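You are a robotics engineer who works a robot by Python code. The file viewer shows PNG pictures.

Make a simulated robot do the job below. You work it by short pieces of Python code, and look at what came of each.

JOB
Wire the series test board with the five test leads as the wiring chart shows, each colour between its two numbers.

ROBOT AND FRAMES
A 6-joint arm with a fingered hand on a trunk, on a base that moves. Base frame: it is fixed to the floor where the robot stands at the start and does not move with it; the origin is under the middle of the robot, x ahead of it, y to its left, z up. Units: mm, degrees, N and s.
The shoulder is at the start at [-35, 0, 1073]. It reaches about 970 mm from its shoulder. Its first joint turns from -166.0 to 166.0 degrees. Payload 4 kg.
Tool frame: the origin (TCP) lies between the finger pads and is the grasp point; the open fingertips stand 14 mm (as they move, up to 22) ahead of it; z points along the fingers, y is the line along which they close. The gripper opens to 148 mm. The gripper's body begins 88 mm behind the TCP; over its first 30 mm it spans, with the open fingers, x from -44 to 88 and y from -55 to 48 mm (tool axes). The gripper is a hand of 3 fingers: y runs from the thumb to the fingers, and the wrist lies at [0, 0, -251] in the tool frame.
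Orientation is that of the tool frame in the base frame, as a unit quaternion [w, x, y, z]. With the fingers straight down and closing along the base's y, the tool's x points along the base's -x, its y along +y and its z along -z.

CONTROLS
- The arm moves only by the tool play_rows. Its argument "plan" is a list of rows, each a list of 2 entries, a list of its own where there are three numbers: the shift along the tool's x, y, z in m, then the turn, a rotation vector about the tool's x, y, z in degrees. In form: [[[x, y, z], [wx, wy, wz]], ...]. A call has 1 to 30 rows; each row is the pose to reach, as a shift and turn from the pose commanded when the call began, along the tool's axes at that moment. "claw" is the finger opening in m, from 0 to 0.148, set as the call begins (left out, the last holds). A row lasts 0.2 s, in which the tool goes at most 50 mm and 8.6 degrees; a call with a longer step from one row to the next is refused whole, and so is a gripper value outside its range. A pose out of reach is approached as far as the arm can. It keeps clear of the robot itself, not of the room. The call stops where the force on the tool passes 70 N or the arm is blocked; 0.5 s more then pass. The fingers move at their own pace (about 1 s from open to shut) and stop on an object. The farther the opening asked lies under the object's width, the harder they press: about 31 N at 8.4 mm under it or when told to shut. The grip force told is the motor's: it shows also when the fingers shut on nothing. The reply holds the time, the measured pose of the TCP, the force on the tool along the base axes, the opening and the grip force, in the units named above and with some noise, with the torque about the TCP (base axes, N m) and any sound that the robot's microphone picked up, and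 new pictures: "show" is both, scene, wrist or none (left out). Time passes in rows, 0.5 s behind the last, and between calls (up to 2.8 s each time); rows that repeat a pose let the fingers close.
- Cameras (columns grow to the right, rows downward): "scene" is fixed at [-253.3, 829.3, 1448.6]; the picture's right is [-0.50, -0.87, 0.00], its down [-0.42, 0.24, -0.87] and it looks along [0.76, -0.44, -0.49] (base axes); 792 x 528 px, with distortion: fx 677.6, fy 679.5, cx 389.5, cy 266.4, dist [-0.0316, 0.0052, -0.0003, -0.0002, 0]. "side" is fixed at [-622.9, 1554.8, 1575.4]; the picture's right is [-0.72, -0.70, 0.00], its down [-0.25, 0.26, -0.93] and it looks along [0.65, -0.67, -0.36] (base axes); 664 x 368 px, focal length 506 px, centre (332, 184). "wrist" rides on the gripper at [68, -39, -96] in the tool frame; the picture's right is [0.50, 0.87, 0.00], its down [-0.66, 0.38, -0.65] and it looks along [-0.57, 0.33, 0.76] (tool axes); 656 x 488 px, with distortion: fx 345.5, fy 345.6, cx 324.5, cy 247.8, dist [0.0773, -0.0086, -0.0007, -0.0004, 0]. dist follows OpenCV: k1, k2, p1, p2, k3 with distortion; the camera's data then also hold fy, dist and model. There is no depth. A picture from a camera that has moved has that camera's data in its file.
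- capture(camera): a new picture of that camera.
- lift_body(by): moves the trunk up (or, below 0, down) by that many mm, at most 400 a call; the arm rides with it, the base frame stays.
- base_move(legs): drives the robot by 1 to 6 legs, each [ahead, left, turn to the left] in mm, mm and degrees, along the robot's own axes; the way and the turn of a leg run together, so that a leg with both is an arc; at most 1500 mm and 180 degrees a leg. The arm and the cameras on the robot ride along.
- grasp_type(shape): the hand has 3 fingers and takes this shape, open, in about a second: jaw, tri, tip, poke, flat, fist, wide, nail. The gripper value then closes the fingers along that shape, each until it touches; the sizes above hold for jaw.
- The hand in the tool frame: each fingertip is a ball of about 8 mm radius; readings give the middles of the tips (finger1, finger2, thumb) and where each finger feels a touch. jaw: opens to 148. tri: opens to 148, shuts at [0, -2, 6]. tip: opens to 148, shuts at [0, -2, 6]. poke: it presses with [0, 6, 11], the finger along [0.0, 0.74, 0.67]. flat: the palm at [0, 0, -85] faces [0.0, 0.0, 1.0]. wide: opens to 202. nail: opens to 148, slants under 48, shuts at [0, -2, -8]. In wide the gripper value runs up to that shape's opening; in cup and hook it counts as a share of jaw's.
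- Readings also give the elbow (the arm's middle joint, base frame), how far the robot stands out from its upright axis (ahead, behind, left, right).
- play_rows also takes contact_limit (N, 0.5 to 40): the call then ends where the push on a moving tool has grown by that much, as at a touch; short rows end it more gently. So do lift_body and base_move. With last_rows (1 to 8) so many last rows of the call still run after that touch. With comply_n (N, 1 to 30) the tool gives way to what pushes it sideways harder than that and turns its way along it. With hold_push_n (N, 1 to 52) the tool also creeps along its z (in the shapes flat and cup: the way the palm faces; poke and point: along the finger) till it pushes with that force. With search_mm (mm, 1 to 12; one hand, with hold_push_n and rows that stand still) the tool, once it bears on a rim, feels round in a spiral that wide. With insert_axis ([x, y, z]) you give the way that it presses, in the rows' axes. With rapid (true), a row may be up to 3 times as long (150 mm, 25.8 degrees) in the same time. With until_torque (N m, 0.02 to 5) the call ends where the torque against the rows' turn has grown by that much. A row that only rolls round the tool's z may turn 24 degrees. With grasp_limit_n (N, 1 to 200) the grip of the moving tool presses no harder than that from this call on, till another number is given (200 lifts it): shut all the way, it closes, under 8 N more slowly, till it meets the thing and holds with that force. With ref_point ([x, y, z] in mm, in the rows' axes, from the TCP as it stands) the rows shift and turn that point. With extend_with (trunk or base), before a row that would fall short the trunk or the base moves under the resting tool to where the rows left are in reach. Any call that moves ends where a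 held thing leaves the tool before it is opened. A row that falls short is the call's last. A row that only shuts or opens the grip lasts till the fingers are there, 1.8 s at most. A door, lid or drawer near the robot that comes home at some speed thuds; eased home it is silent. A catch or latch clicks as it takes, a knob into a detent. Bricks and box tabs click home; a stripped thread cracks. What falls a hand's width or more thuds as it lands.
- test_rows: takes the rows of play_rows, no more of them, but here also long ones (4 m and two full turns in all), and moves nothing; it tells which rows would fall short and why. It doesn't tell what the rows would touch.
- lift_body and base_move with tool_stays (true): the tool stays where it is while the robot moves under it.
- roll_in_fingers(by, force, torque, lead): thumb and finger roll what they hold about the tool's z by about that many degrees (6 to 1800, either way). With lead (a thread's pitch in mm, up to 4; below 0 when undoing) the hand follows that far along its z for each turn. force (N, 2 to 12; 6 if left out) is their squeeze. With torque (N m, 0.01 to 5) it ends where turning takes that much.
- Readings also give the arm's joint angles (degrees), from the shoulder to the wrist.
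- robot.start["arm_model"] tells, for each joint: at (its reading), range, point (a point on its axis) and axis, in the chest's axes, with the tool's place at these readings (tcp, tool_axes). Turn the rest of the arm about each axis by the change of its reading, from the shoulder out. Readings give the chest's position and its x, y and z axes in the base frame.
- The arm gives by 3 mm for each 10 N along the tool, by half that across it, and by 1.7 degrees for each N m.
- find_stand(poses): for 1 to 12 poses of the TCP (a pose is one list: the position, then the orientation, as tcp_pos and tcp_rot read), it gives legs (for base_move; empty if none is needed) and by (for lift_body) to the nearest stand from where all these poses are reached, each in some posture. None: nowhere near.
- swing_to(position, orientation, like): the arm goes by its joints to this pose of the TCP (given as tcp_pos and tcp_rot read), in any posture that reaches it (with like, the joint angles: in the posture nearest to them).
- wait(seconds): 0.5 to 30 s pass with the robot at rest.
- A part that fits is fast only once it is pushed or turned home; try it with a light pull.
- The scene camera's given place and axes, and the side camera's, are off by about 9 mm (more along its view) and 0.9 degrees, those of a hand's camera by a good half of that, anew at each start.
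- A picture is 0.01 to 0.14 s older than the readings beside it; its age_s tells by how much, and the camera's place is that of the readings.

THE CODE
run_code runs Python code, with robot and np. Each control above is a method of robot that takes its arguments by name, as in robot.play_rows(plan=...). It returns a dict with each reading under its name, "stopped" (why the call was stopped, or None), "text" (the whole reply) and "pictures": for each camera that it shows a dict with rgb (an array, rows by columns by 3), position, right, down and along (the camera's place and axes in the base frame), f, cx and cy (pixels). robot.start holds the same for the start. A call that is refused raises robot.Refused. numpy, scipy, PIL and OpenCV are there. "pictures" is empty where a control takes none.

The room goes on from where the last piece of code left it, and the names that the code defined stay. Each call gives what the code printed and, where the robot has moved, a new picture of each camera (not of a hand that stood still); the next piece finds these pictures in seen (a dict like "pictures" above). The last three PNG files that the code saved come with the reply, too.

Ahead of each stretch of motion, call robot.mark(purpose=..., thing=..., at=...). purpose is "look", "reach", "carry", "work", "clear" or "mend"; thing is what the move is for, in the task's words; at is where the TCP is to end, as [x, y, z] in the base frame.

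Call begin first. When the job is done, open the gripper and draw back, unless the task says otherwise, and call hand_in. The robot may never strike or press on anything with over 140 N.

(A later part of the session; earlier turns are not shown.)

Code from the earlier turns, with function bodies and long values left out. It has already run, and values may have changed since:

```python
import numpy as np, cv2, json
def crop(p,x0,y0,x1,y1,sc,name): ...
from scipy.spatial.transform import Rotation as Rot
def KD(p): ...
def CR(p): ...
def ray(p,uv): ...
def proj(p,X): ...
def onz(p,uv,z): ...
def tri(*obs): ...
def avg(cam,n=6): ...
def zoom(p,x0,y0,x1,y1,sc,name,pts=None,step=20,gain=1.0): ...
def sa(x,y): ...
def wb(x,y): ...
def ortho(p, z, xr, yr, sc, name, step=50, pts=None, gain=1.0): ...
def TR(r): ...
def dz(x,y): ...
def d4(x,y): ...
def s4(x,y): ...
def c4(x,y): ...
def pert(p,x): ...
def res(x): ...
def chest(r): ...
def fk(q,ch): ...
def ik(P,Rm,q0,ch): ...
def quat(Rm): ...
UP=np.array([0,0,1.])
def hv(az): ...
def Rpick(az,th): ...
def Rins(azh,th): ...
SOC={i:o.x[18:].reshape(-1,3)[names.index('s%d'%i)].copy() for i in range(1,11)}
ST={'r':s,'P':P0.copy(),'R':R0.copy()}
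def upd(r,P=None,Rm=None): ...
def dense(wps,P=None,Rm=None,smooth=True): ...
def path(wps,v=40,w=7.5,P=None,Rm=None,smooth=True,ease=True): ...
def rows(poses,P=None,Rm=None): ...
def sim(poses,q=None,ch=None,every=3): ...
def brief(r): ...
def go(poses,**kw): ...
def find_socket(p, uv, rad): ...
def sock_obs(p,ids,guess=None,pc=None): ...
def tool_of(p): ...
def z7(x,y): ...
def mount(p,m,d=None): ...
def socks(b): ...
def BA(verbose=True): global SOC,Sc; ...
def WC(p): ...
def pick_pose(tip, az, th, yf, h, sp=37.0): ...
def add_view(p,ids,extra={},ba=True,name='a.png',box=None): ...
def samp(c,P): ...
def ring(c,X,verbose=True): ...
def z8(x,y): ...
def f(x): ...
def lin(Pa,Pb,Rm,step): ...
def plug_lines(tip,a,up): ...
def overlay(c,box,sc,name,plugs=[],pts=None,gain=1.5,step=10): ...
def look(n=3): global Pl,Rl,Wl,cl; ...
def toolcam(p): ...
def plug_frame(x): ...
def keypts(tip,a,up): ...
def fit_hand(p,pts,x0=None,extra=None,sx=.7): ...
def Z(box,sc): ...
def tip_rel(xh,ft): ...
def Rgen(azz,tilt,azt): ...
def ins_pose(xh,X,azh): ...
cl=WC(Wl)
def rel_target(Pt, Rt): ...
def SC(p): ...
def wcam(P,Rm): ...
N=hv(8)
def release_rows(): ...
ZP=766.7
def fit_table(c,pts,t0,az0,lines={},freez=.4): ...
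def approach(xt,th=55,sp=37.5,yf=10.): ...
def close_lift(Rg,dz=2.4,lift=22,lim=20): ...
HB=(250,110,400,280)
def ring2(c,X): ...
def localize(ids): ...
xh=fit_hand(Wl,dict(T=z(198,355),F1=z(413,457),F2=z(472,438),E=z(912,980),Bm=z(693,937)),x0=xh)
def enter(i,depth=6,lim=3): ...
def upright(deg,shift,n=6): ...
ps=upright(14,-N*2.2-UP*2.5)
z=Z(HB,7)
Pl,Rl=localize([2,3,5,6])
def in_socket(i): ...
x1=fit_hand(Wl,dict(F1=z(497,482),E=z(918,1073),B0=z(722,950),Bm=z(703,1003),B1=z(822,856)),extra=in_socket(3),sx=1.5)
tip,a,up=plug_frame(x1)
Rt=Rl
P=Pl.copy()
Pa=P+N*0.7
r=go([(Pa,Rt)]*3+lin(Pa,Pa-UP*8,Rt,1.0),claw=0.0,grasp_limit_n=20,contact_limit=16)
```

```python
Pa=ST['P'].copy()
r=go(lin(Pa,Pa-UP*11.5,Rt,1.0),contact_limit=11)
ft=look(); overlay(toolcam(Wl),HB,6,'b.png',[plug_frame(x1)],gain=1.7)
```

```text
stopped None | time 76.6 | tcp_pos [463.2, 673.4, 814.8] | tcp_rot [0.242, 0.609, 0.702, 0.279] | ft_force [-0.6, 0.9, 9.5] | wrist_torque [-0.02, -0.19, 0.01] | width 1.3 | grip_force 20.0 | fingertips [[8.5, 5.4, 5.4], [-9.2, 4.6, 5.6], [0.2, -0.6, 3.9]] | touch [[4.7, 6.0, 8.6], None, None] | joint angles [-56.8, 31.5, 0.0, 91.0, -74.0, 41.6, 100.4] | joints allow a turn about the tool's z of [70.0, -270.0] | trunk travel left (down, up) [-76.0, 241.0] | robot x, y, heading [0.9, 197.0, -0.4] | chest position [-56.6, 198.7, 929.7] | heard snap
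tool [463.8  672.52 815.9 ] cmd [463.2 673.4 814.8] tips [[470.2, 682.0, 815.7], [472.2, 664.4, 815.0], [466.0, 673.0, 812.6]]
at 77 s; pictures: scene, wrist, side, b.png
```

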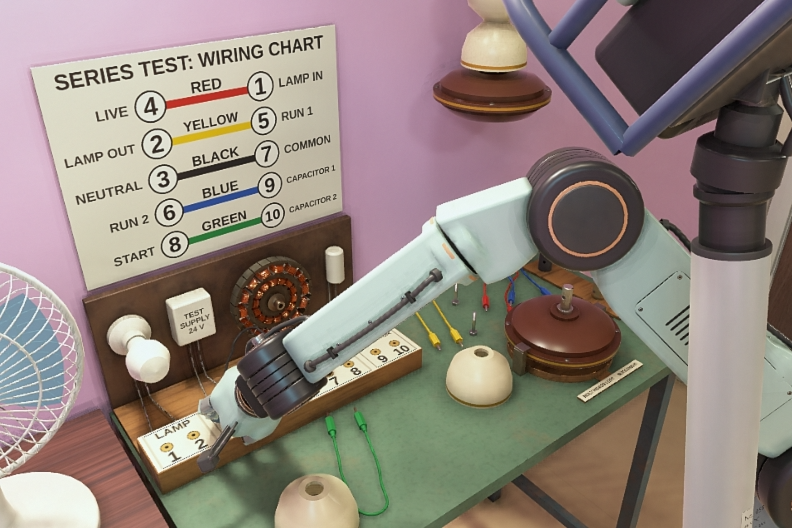

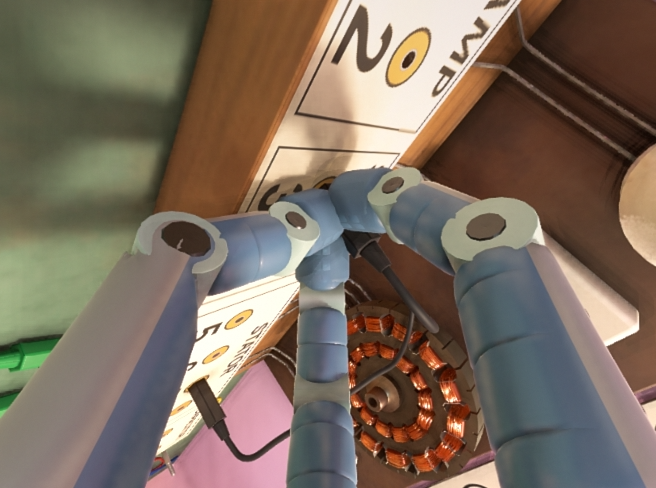

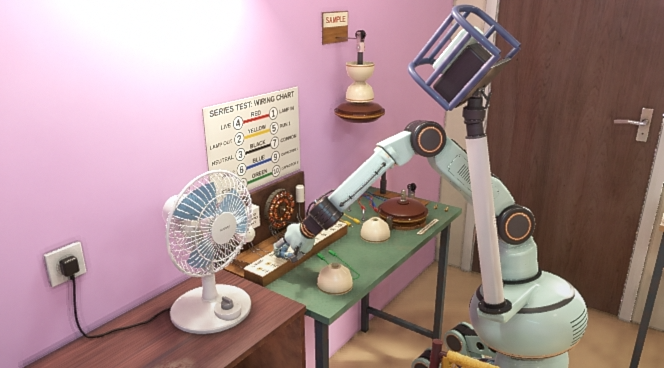

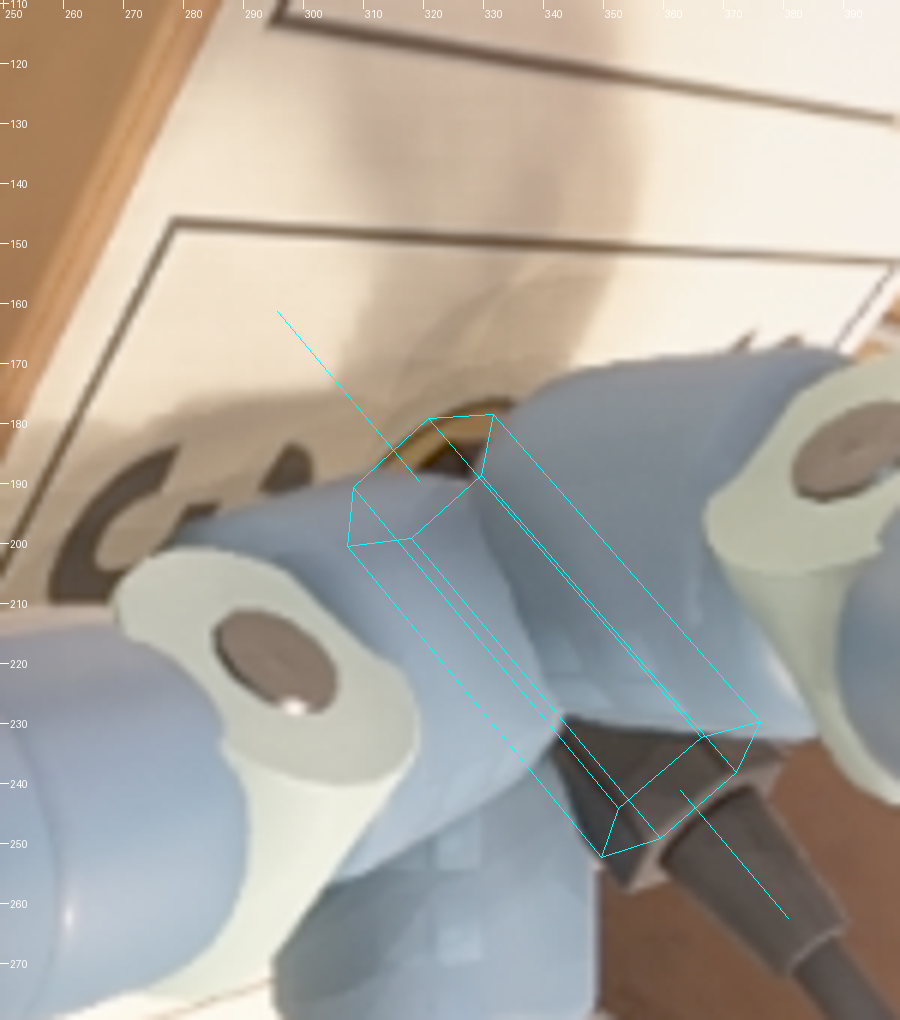

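```python
def pull_release(i,unload=7.):
    Pa=ST['P'].copy(); ST['R']=Rt
    r=go(lin(Pa,Pa+UP*unload,Rt,2.4)+[(Pa+UP*unload,Rt)])
    P=ST['P'].copy(); ST['R']=Rt; h=-(Rt[:,2]*[1,1,0]); h/=np.linalg.norm(h)
    rr=[(P+h*a+UP*b,Rt) for a,b in[(1.2,0),(4,3),(10,9),(18,17),(26,25)]]
    robot.mark(purpose='clear',thing='plug in socket %d'%i,at=rr[-1][0].tolist())
    return go(rr,claw=0.009)
r=pull_release(3)
ft=look(); zoom(Wl,220,60,460,300,3,'b.png',gain=1.5)
Sx=avg('scene',3); zoom(Sx,300,390,410,528,8,'a.png',gain=1.2,step=10)
```

```text
stopped None | time 77.5 | tcp_pos [464.1, 673.1, 816.0] | tcp_rot [0.24, 0.611, 0.703, 0.274] | ft_force [0.4, 0.0, -1.5] | wrist_torque [0.02, -0.03, -0.01] | width 1.3 | grip_force 20.8 | fingertips [[9.9, 5.3, 5.3], [-9.2, 4.6, 5.6], [0.2, -0.6, 3.9]] | joint angles [-56.8, 31.4, 0.0, 90.7, -72.9, 41.8, 99.3] | joints allow a turn about the tool's z of [70.0, -270.0] | trunk travel left (down, up) [-76.0, 241.0] | robot x, y, heading [0.9, 197.0, -0.4] | chest position [-55.9, 199.2, 929.7]
stopped None | time 78.9 | tcp_pos [438.1, 669.3, 842.4] | tcp_rot [0.24, 0.61, 0.703, 0.275] | ft_force [0.3, 1.1, -0.5] | wrist_torque [0.0, 0.01, 0.0] | width 8.7 | grip_force 0.0 | fingertips [[11.3, 5.8, 5.8], [-10.5, 6.4, 5.9], [-1.0, -12.4, 6.1]] | joint angles [-59.4, 27.3, 0.0, 94.1, -71.7, 44.0, 99.5] | joints allow a turn about the tool's z of [70.0, -270.0] | trunk travel left (down, up) [-76.0, 241.0] | robot x, y, heading [0.9, 197.0, -0.4] | chest position [-56.1, 199.1, 929.7]
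tool [436.98 670.57 841.82] cmd [438.34 669.58 841.  ] tips [[443.5, 682.9, 841.5], [447.1, 661.4, 841.9], [432.2, 668.9, 828.9]]
at 79 s; pictures: scene, wrist, side, b.png, a.png
```

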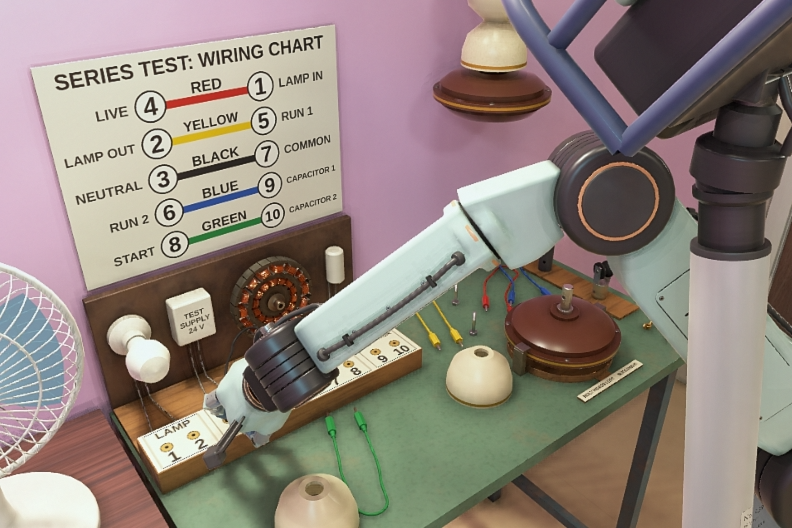

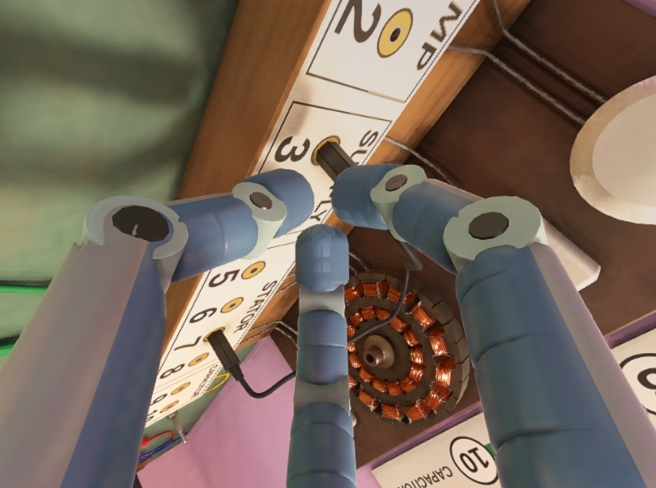

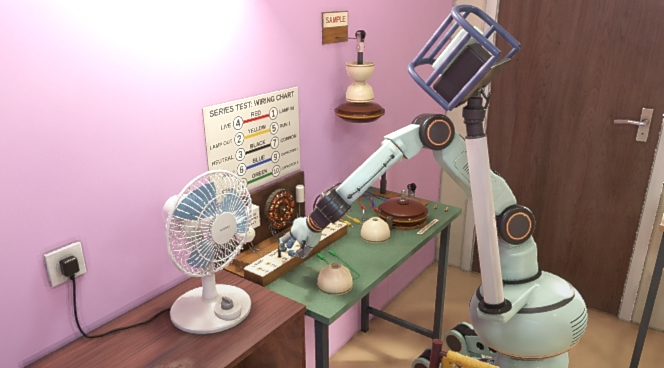

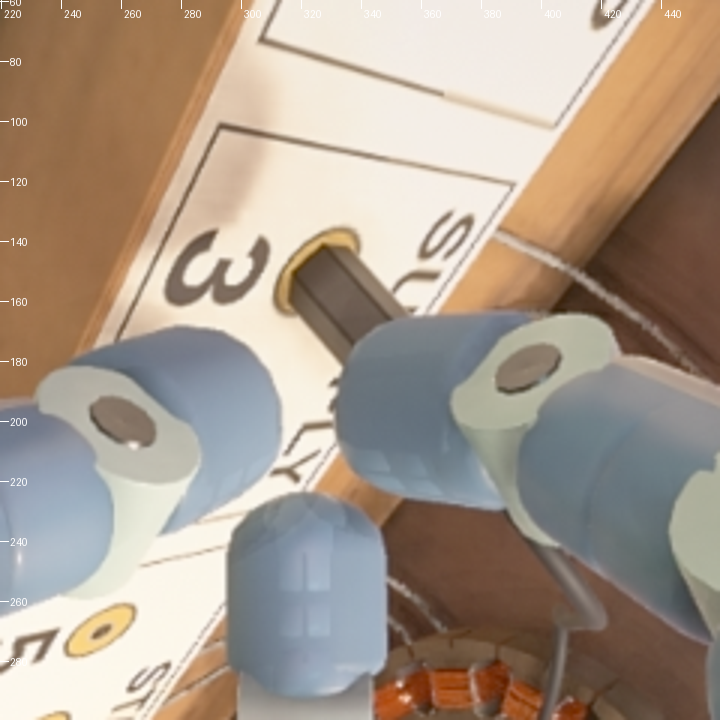

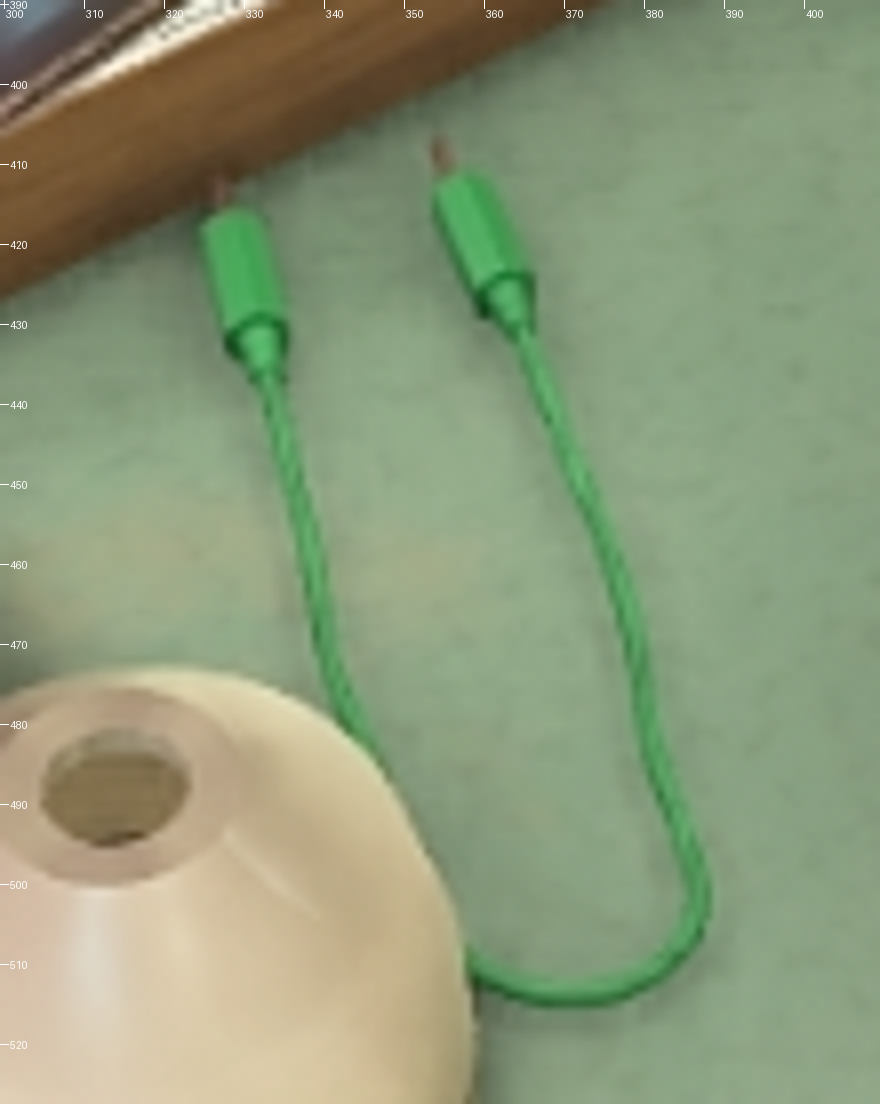

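```python
def scene_plug(S,t_,e_):
    t=onz(SC(S),t_,ZP); e=onz(SC(S),e_,ZP); az=np.degrees(np.arctan2(*(t-e)[[1,0]])); print('tip',t,'end',e,'az %.1f len %.1f'%(az,np.linalg.norm(t-e))); 
    return e+hv(az)*53.8,az
z=Z((300,390),8)
tA,aA=scene_plug(Sx,z(219,176),z(268,377)); tB,aB=scene_plug(Sx,z(438,136),z(520,334))
print('loop',[onz(SC(Sx),z(*q),763).round() for q in[(340,700),(470,960),(570,1000),(700,900)]])
for t,az in((tA,aA),(tB,aB)):
    Pg,Rg=pick_pose(t,az,55,9.3,8,sp=37); print(Pg,ik(Pg,Rg,[-55,20,0,130,-100,55,-30],chest(ST['r'])),'wrist',Pg-251*Rg[:,2])
```

```text
tip [457.24 535.17 766.7 ] end [404.83 549.85 766.7 ] az -15.6 len 54.4
tip [447.11 494.7  766.7 ] end [392.47 505.87 766.7 ] az -11.5 len 55.8
loop [array([334., 570., 763.]), array([275., 576., 763.]), array([260., 566., 763.]), array([267., 539., 763.])]
[421.42 545.2  780.06] (array([-58.81,  30.63,   0.  , 110.53, -88.53,  61.97, -38.92]), 3.5297256409946925e-13) wrist [223.43 600.66 924.03]
[409.34 502.42 780.06] (array([-56.5 ,  25.09,   0.  , 121.86, -96.86,  58.91, -32.99]), 2.0488658607344284e-13) wrist [207.9  543.58 924.03]
at 79 s; pictures: none, as the robot has not moved
```

```python
def pregrasp(t,az,th=55):
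    Pg,Rg=pick_pose(t,az,th,9.3,8,sp=37); return Pg-Rg[:,2]*38+[0,0,6],Rg
ST['P'],ST['R']=Pl.copy(),Rl
t,az=tA,aA; Pp,Rg=pregrasp(t,az)
ps=path([([420,645,865],Rgen(5,26,-145)),([405,600,865],Rgen(-8,22,-80)),([392,565,835],Rgen(-14,38,-28)),(Pp,Rg)],v=25,w=7.5)
sim(ps,every=4); print(len(ps),robot.test_rows(plan=rows(ps[:30]))['text'])
robot.mark(purpose='reach',thing='green test lead, first plug',at=Pp.tolist())
r=go(ps,claw=0.022)
ft=look(); PB=(260,90,420,250); overlay(cl,PB,7,'b.png',[(t,hv(az),UP)],gain=1.3)
```

```text
0 [436. 669. 844.] [-59.  27.  94. -69.  44.  95.] dq4 el [ 146.  373. 1208.] wr [ 271.  645. 1031.] 
4 [422. 647. 862.] [-57.  24.  88. -43.  49.  47.] dq12 el [ 147.  355. 1218.] wr [ 306.  634. 1084.] 
8 [414. 627. 865.] [-55.  23.  88. -38.  52.  13.] dq8 el [ 147.  347. 1222.] wr [ 314.  624. 1095.] 
12 [408. 608. 865.] [-55.  21.  89. -37.  55. -16.] dq7 el [ 145.  340. 1226.] wr [ 314.  616. 1097.] 
16 [401. 589. 855.] [-57.  21.  94. -45.  56. -36.] dq4 el [ 140.  341. 1229.] wr [ 292.  616. 1079.] 
20 [394. 570. 840.] [-59.  21. 102. -59.  55. -49.] dq4 el [ 133.  342. 1232.] wr [ 254.  609. 1044.] 
24 [392. 555. 811.] [-63.  26. 111. -82.  63. -42.] dq5 el [ 134.  377. 1213.] wr [199. 609. 962.] 
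25 [391. 554. 808.] [-63.  27. 112. -84.  65. -41.] dq2 el [ 135.  382. 1209.] wr [194. 609. 952.] 
26 every row is in reach
fingertips at the last pose, as now bent (base frame): [[392.0, 542.0, 799.0], [398.0, 563.0, 799.0], [405.0, 549.0, 814.0]]
stopped None | time 84.6 | tcp_pos [393.0, 552.5, 808.4] | tcp_rot [0.278, -0.536, 0.707, -0.369] | ft_force [0.6, -1.0, -0.4] | wrist_torque [0.0, 0.04, 0.0] | width 22.3 | grip_force 0.0 | fingertips [[16.2, 9.0, 6.0], [-17.2, 8.8, 5.9], [0.5, -19.1, 6.4]] | joint angles [-62.9, 27.3, 0.0, 111.7, -84.4, 64.8, -41.0] | joints allow a turn about the tool's z of [210.0, -130.0] | trunk travel left (down, up) [-76.0, 241.0] | robot x, y, heading [0.9, 197.0, -0.4] | chest position [-56.0, 199.1, 929.7]
tool [391.91 554.04 807.72] cmd [391.44 553.6  807.86] tips [[387.3, 538.5, 796.9], [396.3, 570.7, 797.1], [407.4, 549.2, 819.7]]
at 85 s; pictures: scene, wrist, side, b.png
```

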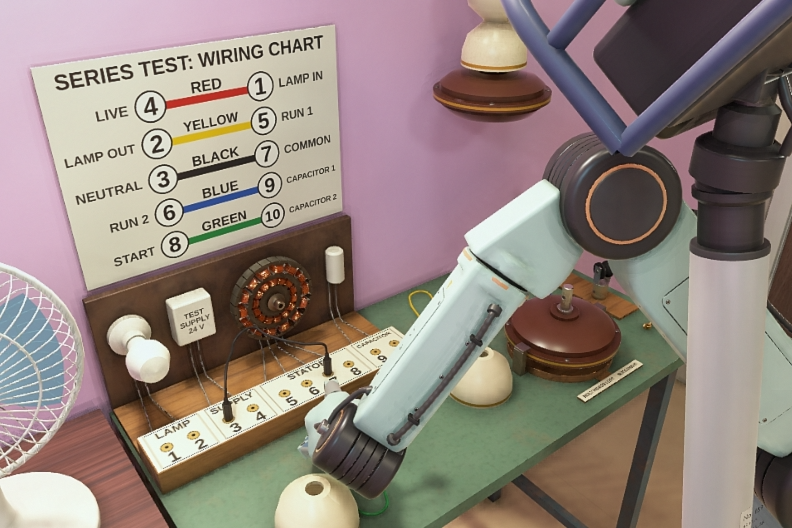

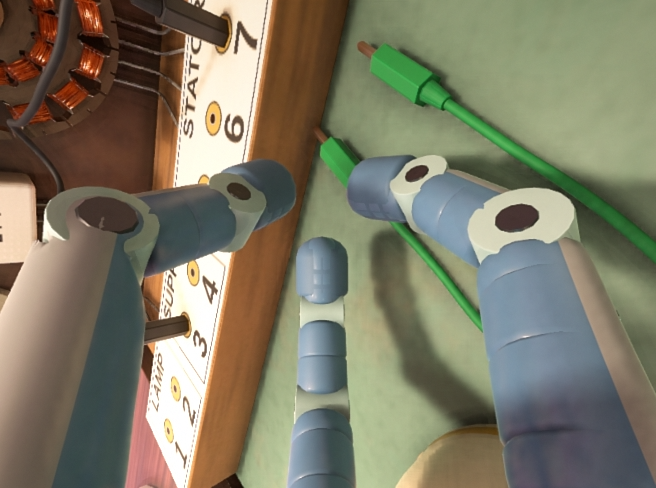

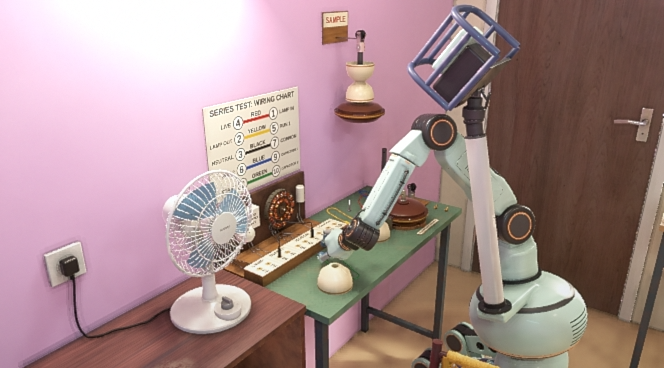

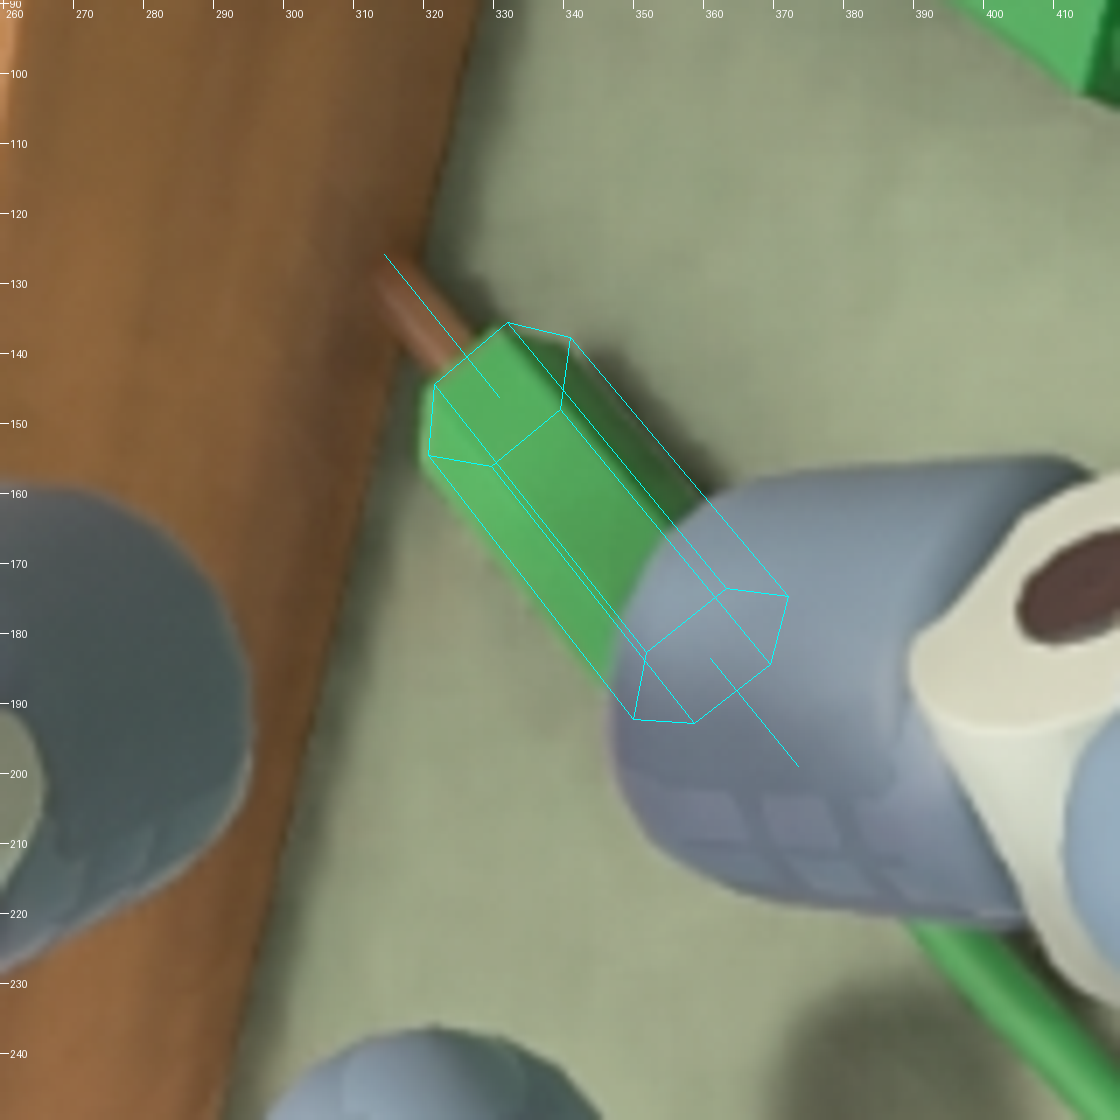

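```python
z=Z(PB,7)
xt,pl=fit_table(cl,dict(T=z(396,285),F0=z(424,389),F1=z(503,326),F2=z(572,340),Fm=z(420,462)),t,az,{('Fm','Bm'):z(603,688),('F1','B1'):z(666,530)})
def set_down(xt,th=55,sp=37.5):
    global Rg
    Pg,Rg=approach(xt,th=th,sp=sp,yf=8.)
    r=go(path([(Pg-Rg[:,2]*12+UP*7,Rg),(Pg+UP*2.5,Rg)],v=9),claw=0.016)
    return go(lin(ST['P'],Pg-UP*3.5,Rg,0.8),contact_limit=4)
def shut(dz=2.4,lim=6):
    ST['R']=Rg; Pb=ST['P'].copy(); Pc=Pb-UP*dz
    return go(lin(Pb,Pc,Rg,.8)+[(Pc,Rg)]*3,claw=0.0,grasp_limit_n=lim)
def lift(h=24):
    P=ST['P'].copy(); ST['R']=Rg; return go([(P+UP*d*h/24,Rg) for d in(2,5,10,17,24)])
r=set_down(xt)
ft=look(); HB=(260,140,400,280); overlay(cl,HB,6,'a.png',[pl],pts=ft,gain=1.3)
```

```text
table fit [456.92 536.01 766.69 -15.18  -0.17] res [-1.1 -1.8  1.3  0.5 -0.2  0.8 -1.6  0.8  1.   0.1 -0.2  0.8 -0.   0.2 -0. ]
stopped None | time 86.3 | tcp_pos [421.2, 544.7, 781.9] | tcp_rot [0.281, -0.538, 0.704, -0.368] | ft_force [0.0, 0.0, -0.3] | wrist_torque [0.03, 0.01, 0.01] | width 16.4 | grip_force 0.1 | fingertips [[13.7, 7.5, 5.7], [-13.0, 7.9, 5.9], [0.5, -16.4, 5.8]] | joint angles [-58.8, 30.2, 0.0, 110.6, -88.6, 61.8, -39.4] | joints allow a turn about the tool's z of [210.0, -130.0] | trunk travel left (down, up) [-76.0, 241.0] | robot x, y, heading [0.9, 197.0, -0.4] | chest position [-56.0, 199.1, 929.7]
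stopped stopped in row 8: the force on the tool changed by as much as was asked; the commanded pose now lies on the row's line, as far along as the tool got | time 88.8 | tcp_pos [421.5, 544.5, 776.7] | tcp_rot [0.281, -0.538, 0.704, -0.368] | ft_force [0.7, -1.0, 3.6] | wrist_torque [0.01, 0.0, -0.04] | width 16.3 | grip_force 0.0 | fingertips [[13.2, 7.1, 5.9], [-14.1, 6.6, 6.0], [0.5, -16.4, 5.8]] | touch [[16.0, 13.6, 11.5], [-15.9, 14.4, 11.1], None] | joint angles [-58.7, 30.7, 0.0, 110.8, -89.0, 61.8, -38.7] | joints allow a turn about the tool's z of [210.0, -130.0] | trunk travel left (down, up) [-76.0, 241.0] | robot x, y, heading [0.9, 197.0, -0.4] | chest position [-56.1, 199.0, 929.7] | stopped in row 8 the force on the tool changed by as much as was asked; the commanded pose now lies on the row's line, as far along as the tool got
tool [419.02 545.22 776.76] cmd [421.5 544.5 776.7] tips [[416.3, 532.3, 767.6], [423.8, 558.5, 767.9], [432.6, 541.0, 786.9]]
at 89 s; pictures: scene, wrist, side, a.png
```

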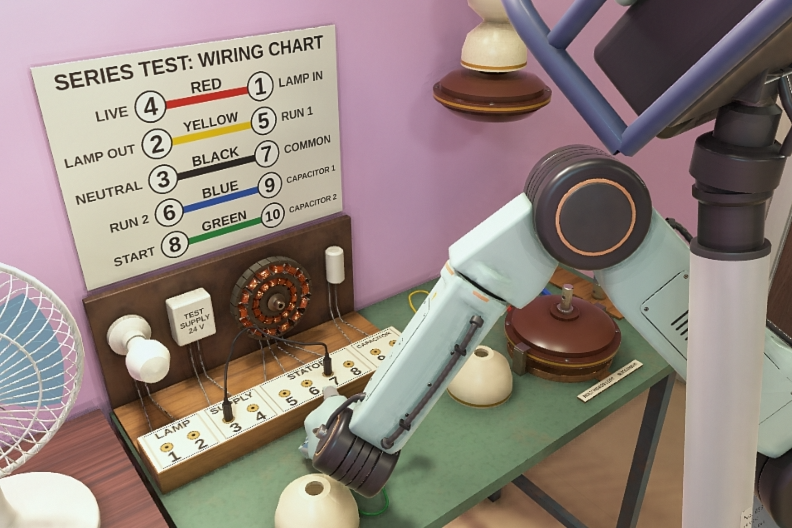

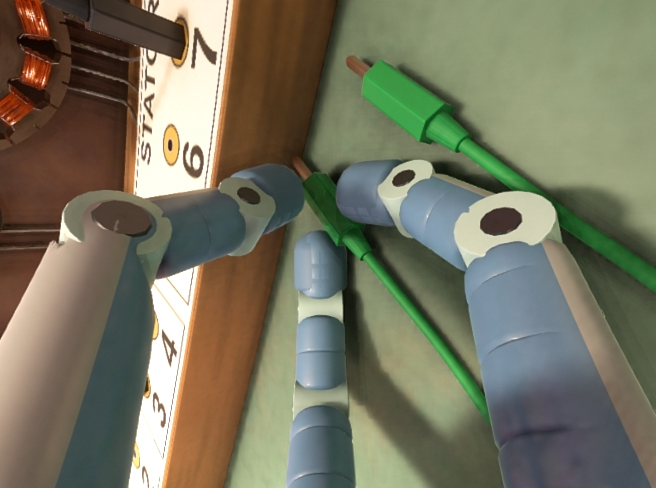

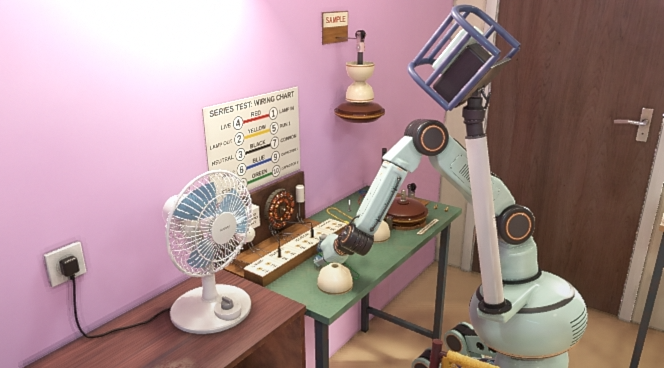

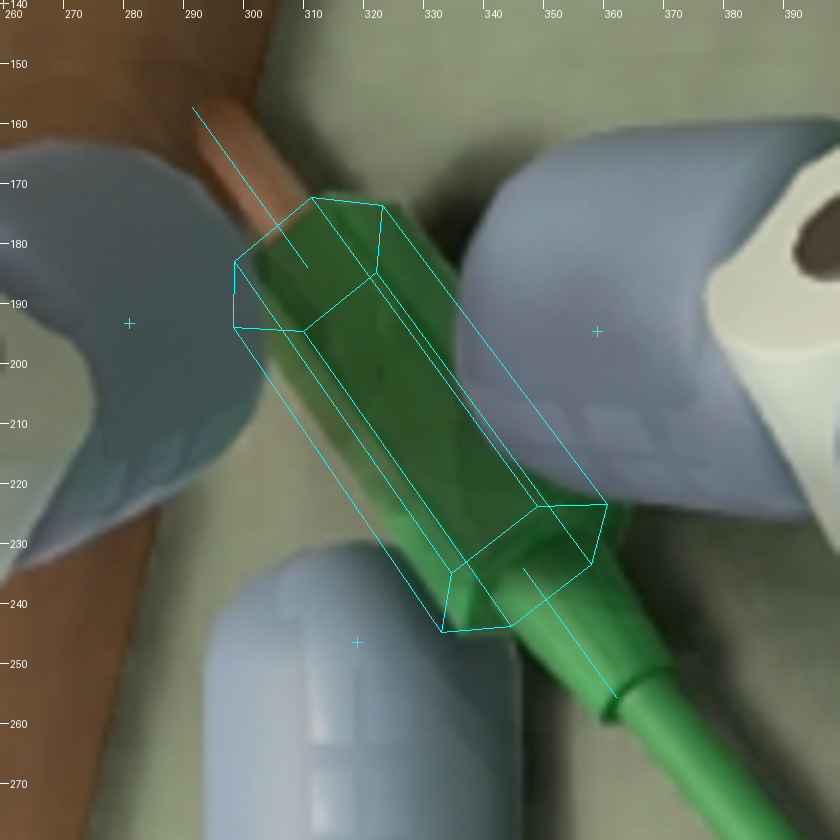

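```python
r=shut()
robot.mark(purpose='carry',thing='green test lead, plug to socket 8',at=(SOC[8]+[-13,-2,48]).tolist())
def lift(h=24,back=0):
    P=ST['P'].copy(); ST['R']=Rg; b=-Rg[:,2]*[1,1,0]; b/=np.linalg.norm(b)
    return go([(P+UP*d*h/24+b*back*max(0,d-5)/19,Rg) for d in(2,5,10,17,24)])
r=lift(26,6)
ft=look(); overlay(toolcam(Wl),HB,7,'b.png',[],gain=1.4)
```

```text
stopped None | time 90.9 | tcp_pos [422.1, 544.1, 775.8] | tcp_rot [0.281, -0.538, 0.704, -0.368] | ft_force [0.6, 0.6, 5.2] | mean force [-0.43, -0.44, 4.77] | wrist_torque [-0.03, 0.05, 0.01] | width 4.9 | grip_force 6.4 | fingertips [[10.8, 2.3, 4.7], [-10.8, 3.9, 5.6], [-0.4, -5.0, 4.4]] | touch [[6.3, 3.8, 6.0], [-4.9, 5.2, 5.7], [0.6, -0.8, 7.0]] | joint angles [-58.7, 31.0, 0.0, 110.7, -89.2, 61.7, -38.4] | joints allow a turn about the tool's z of [210.0, -130.0] | trunk travel left (down, up) [-76.0, 241.0] | robot x, y, heading [0.9, 197.0, -0.4] | chest position [-56.2, 198.9, 929.7]
stopped stopped in row 4: the held thing left the tool; the commanded pose is now the measured one | time 92.1 | tcp_pos [422.4, 543.7, 781.4] | tcp_rot [0.28, -0.538, 0.705, -0.367] | ft_force [-0.4, 0.4, 0.4] | wrist_torque [0.02, -0.02, -0.04] | width 4.7 | grip_force 6.4 | fingertips [[9.8, 3.9, 5.1], [-10.2, 4.1, 5.1], [0.4, -3.9, 4.2]] | touch [None, [-5.9, 4.8, 7.7], None] | joint angles [-58.8, 30.3, 0.0, 110.7, -88.7, 61.8, -39.2] | joints allow a turn about the tool's z of [210.0, -130.0] | trunk travel left (down, up) [-76.0, 241.0] | robot x, y, heading [0.9, 197.0, -0.4] | chest position [-56.0, 199.1, 929.7] | stopped in row 4 the held thing left the tool; the commanded pose is now the measured one
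tool [420.16 545.09 781.22] cmd [422.4 543.7 781.4] tips [[419.4, 535.1, 775.1], [424.6, 554.5, 774.9], [425.5, 543.2, 782.0]]
at 92 s; pictures: scene, wrist, side, b.png
```

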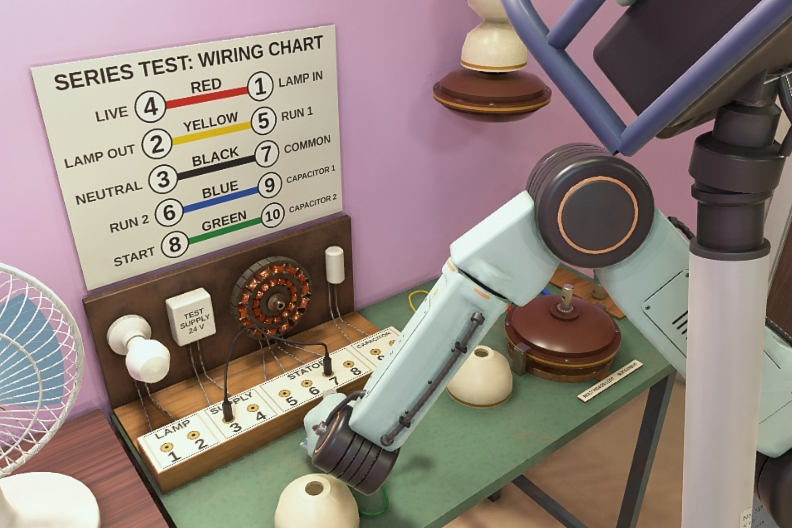

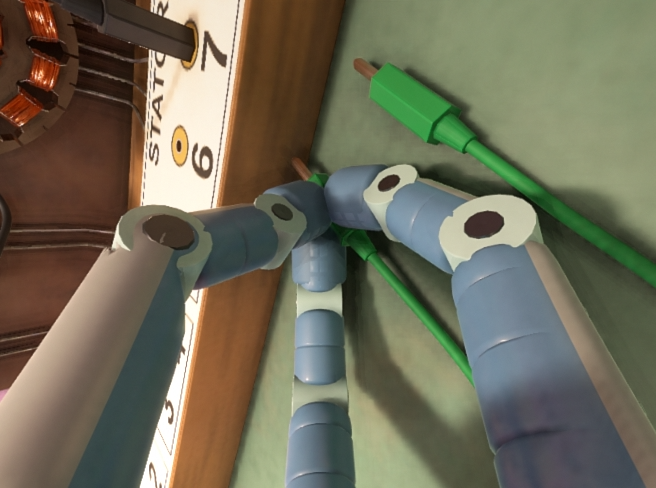

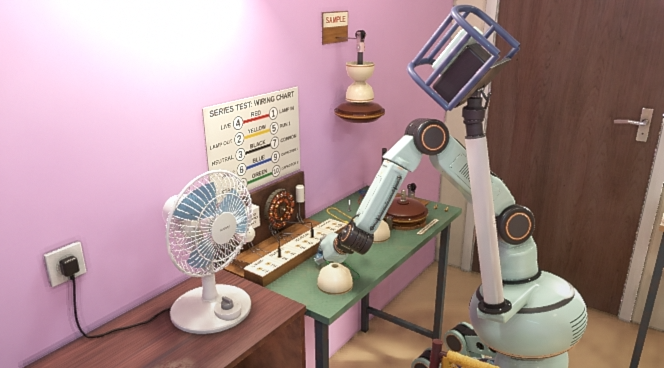

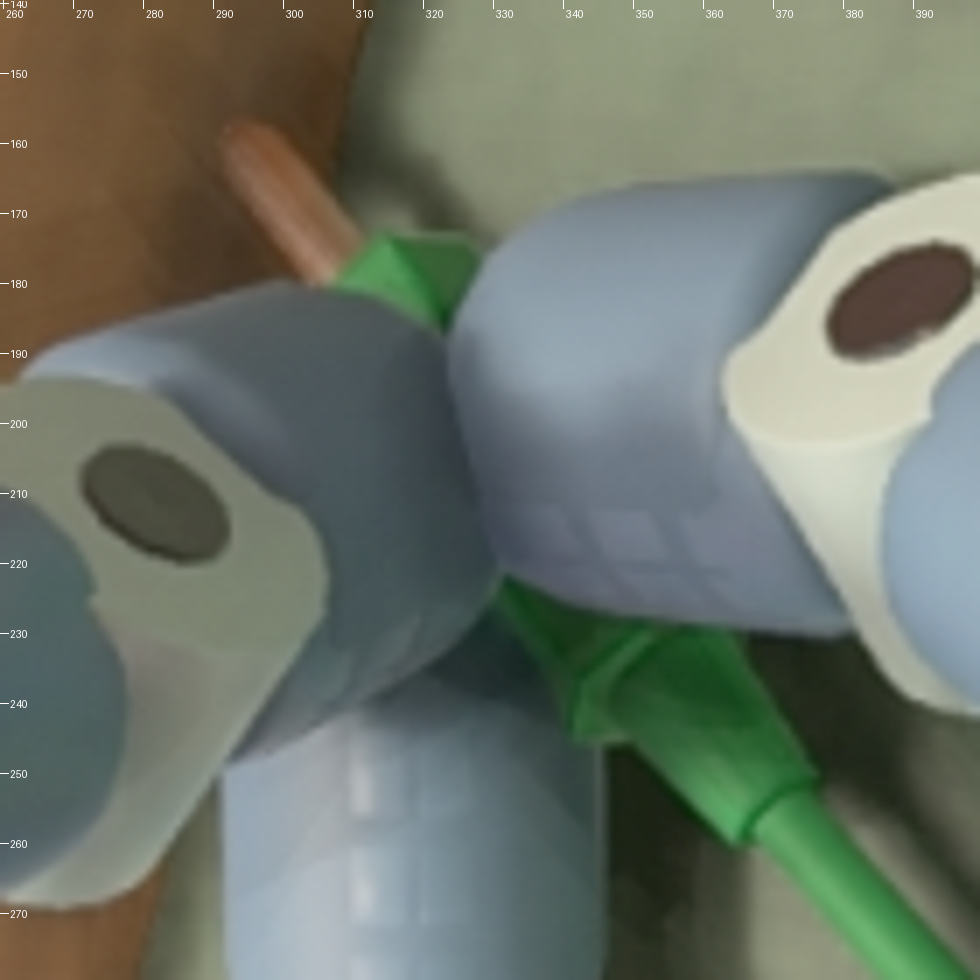

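```python
z=Z(HB,7)
xh=fit_hand(Wl,dict(T=z(250,150),F1=z(383,232),F2=z(466,233),E=z(777,812),B0=z(578,683),Bm=z(570,742)))
tip_rel(xh,r['fingertips'])
ST['P'],ST['R']=Pl.copy(),Rl
def hover_pose(i,azh,th=42,h=13):
    Ph,Rh=ins_pose(np.r_[0,10,8.5,th,0,0],SOC[i]+[0,0,h],azh); return Ph,Rh
Ph,Rh=hover_pose(8,205)
wps=[(Pl+[-5,1,28],Rgen(-15,50,-15)),([420,535,848],Rgen(-10,30,-30)),([445,510,865],Rgen(5,20,-85)),([480,478,866],Rgen(18,27,-130)),(Ph,Rh)]
ps=path(wps,v=22,w=7.5); out=sim(ps,every=4); print(len(ps))
print(robot.test_rows(plan=rows(ps[:30]))['text'])
r=go(ps)
ft=look(); HB=(250,110,400,280); overlay(toolcam(Wl),HB,7,'b.png',[],gain=1.3)
```

```text
x [ 0.08  8.48  8.11 51.76  0.37 -4.24] sd [0.51 0.36 0.85 0.74 0.55 1.68] tip [ -0.15 -13.81  36.39] res [ 0.1 -1.1 -0.1  1.2  0.   0.6  0.3 -0.1 -0.1 -0.7 -0.2  0.1  0.5  0.1 -0.5]
behind tip 35.6 lat -10.1 up 4.7 dist 11.2
behind tip 35.6 lat 9.9 up 6.1 dist 11.6
behind tip 31.4 lat -1.2 up 12.1 dist 12.2
0 [419. 545. 789.] [-59.  29. 111. -87.  61. -41.] dq2 el [ 151.  382. 1200.] wr [224. 598. 937.] 
4 [419. 537. 841.] [-53.  17. 105. -58.  49. -62.] dq9 el [ 137.  315. 1241.] wr [ 285.  565. 1051.] 
8 [431. 524. 856.] [-48.  15. 101. -41.  47. -53.] dq4 el [ 139.  296. 1247.] wr [ 328.  538. 1084.] 
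12 [445. 510. 864.] [-43.  13. 100. -30.  45. -37.] dq4 el [ 140.  280. 1251.] wr [ 357.  505. 1099.] 
16 [466. 491. 866.] [-38.  10. 103. -27.  36. -14.] dq6 el [ 136.  263. 1256.] wr [ 369.  465. 1095.] 
20 [484. 475. 860.] [-33.   8. 112. -36.  19.  19.] dq11 el [ 127.  247. 1263.] wr [ 357.  421. 1069.] 
21 [487. 474. 856.] [-32.   7. 116. -52.  12.  40.] dq21 el [ 125.  243. 1264.] wr [ 347.  409. 1054.] 
22 [490. 472. 853.] [-32.   7. 119. -95.   9.  88.] dq48 el [ 125.  242. 1264.] wr [ 336.  399. 1037.] 
23 [492. 470. 850.] [ -31.    7.  122. -130.   11.  128.] dq40 el [ 127.  243. 1263.] wr [ 328.  393. 1023.] 
24 [493. 470. 848.] [ -31.    8.  123. -141.   13.  140.] dq12 el [ 129.  244. 1263.] wr [ 325.  391. 1016.] 
25
every row is in reach
fingertips at the last pose, as now bent (base frame): [[496.0, 481.0, 848.0], [505.0, 463.0, 848.0], [494.0, 469.0, 842.0]]
stopped None | time 97.8 | tcp_pos [494.3, 469.1, 848.4] | tcp_rot [0.22, 0.492, 0.77, 0.343] | ft_force [-0.3, -1.2, -0.3] | wrist_torque [-0.02, 0.0, 0.01] | width 4.6 | grip_force 5.9 | fingertips [[9.8, 3.9, 5.1], [-9.7, 5.8, 5.1], [-0.6, -3.7, 3.6]] | touch [None, [-5.2, 4.7, 10.7], None] | joint angles [-31.0, 7.6, 0.0, 122.8, -139.6, 13.1, 139.0] | joints allow a turn about the tool's z of [30.0, -310.0] | trunk travel left (down, up) [-76.0, 241.0] | robot x, y, heading [0.9, 197.0, -0.4] | chest position [-56.1, 199.1, 929.7]
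tool [492.   469.33 847.47] cmd [493.33 469.74 848.33] tips [[493.7, 480.9, 847.0], [503.0, 463.8, 848.4], [492.4, 468.9, 842.3]]
at 98 s; pictures: scene, wrist, side, b.png
```

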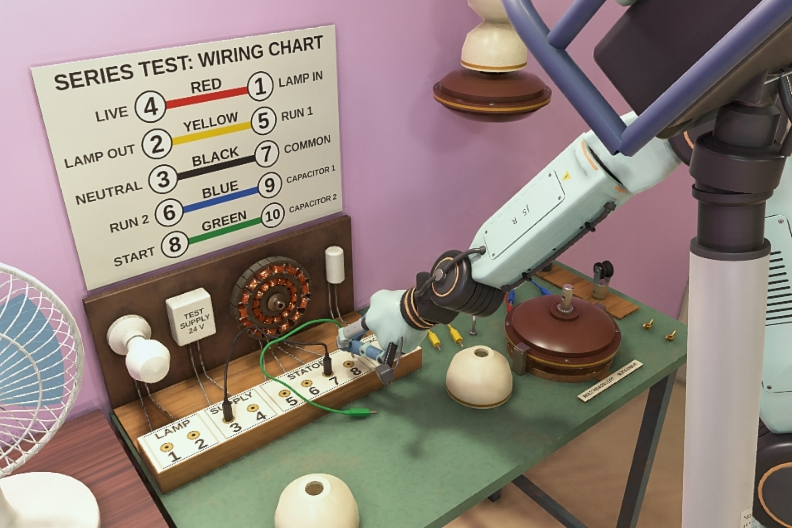

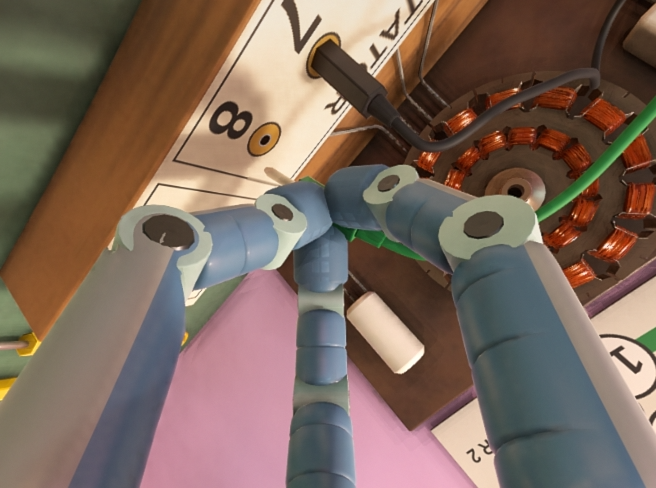

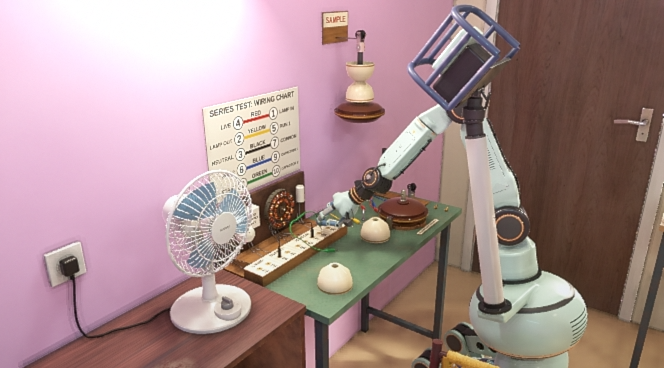

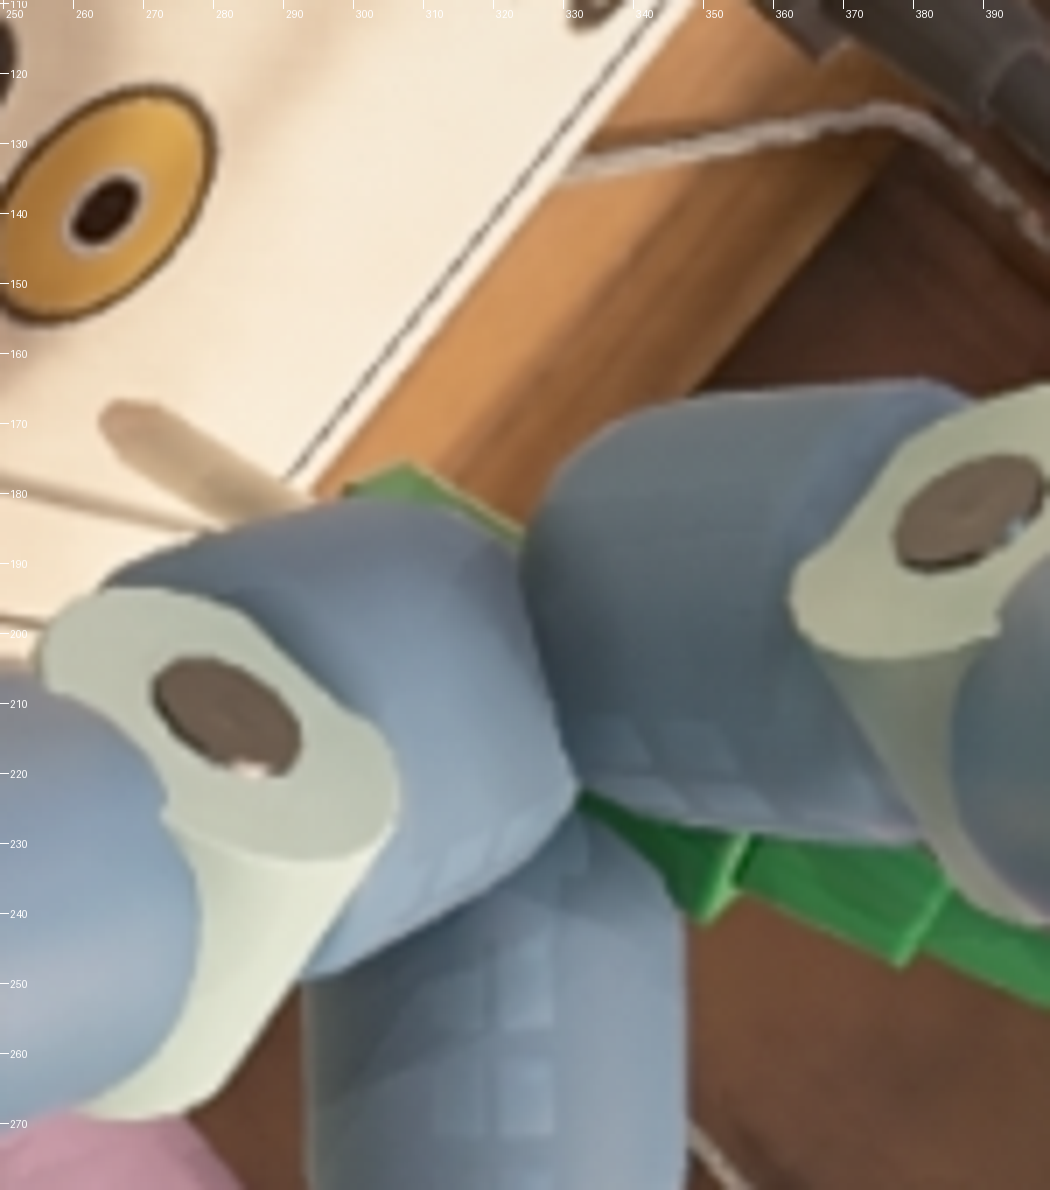

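```python
z=Z(HB,7)
xh=fit_hand(Wl,dict(T=z(138,428),F1=z(345,488),F2=z(408,463),E=z(925,928),Bm=z(703,923),B0=z(735,878)),x0=np.array([0,9,9,22,0,0.]))
tip_rel(xh,r['fingertips'])
Pl,Rl=localize([8,7]); tip,a,up=plug_frame(xh); print('tip',Pl+Rl@tip,'axis',Rl@a,SOC[8])
overlay(toolcam(Wl),HB,6,'b.png',[plug_frame(xh)],gain=1.3)
for azh in(188,195,200):
    for th in(50,42,35,30):
        P_,R_=hover_pose(8,azh,th,0); print(azh,90-th,ik(P_,R_,ST['r']['joint angles'],chest(ST['r']))[0].round())
```

```text
x [-0.24  8.74 10.47 27.05  7.51 -2.36] sd [0.39 0.27 0.66 1.06 0.62 1.86] tip [ -4.94 -23.05  26.7 ] res [-1.5 -0.8  2.4  1.7  0.2 -0.3  1.2 -0.  -0.1  0.5 -2.2 -1.1  0.1  2.5 -0.3]
behind tip 35.5 lat -10.5 up 6.6 dist 12.4
behind tip 34.6 lat 9.1 up 6.5 dist 11.2
behind tip 28.1 lat -1.2 up 11.7 dist 11.8
8 d [-2.51 -1.61] r 8.37 n 72; 7 d [-2.47 -1.98] r 8.38 n 54; 
shift [ 1.11  1.68  0.9   0.01 -0.02  0.01  8.49] sd [0.35 0.32 0.33]
tip [499.26 468.43 813.42] axis [-0.18 -0.23 -0.96] [505.12 475.24 801.08]
188 40 [-38.  11.   0. 115. -79.  25.  96.]
188 48 [ -39.   12.    0.  120. -107.   29.  124.]
188 55 [ -40.   13.    0.  124. -123.   37.  141.]
188 60 [ -40.   15.    0.  127. -131.   43.  149.]
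195 40 [-35.  10.   0. 117. -81.  18.  91.]
195 48 [ -36.   10.    0.  122. -119.   23.  128.]
195 55 [ -36.   12.    0.  126. -137.   32.  147.]
195 60 [ -36.   14.    0.  129. -144.   39.  155.]
200 40 [-33.   9.   0. 117. -81.  13.  86.]
200 48 [ -33.   10.    0.  123. -130.   19.  135.]
200 55 [ -33.   11.    0.  127. -149.   29.  153.]
200 60 [ -33.   13.    0.  130. -155.   37.  160.]
at 98 s; pictures: b.png
```

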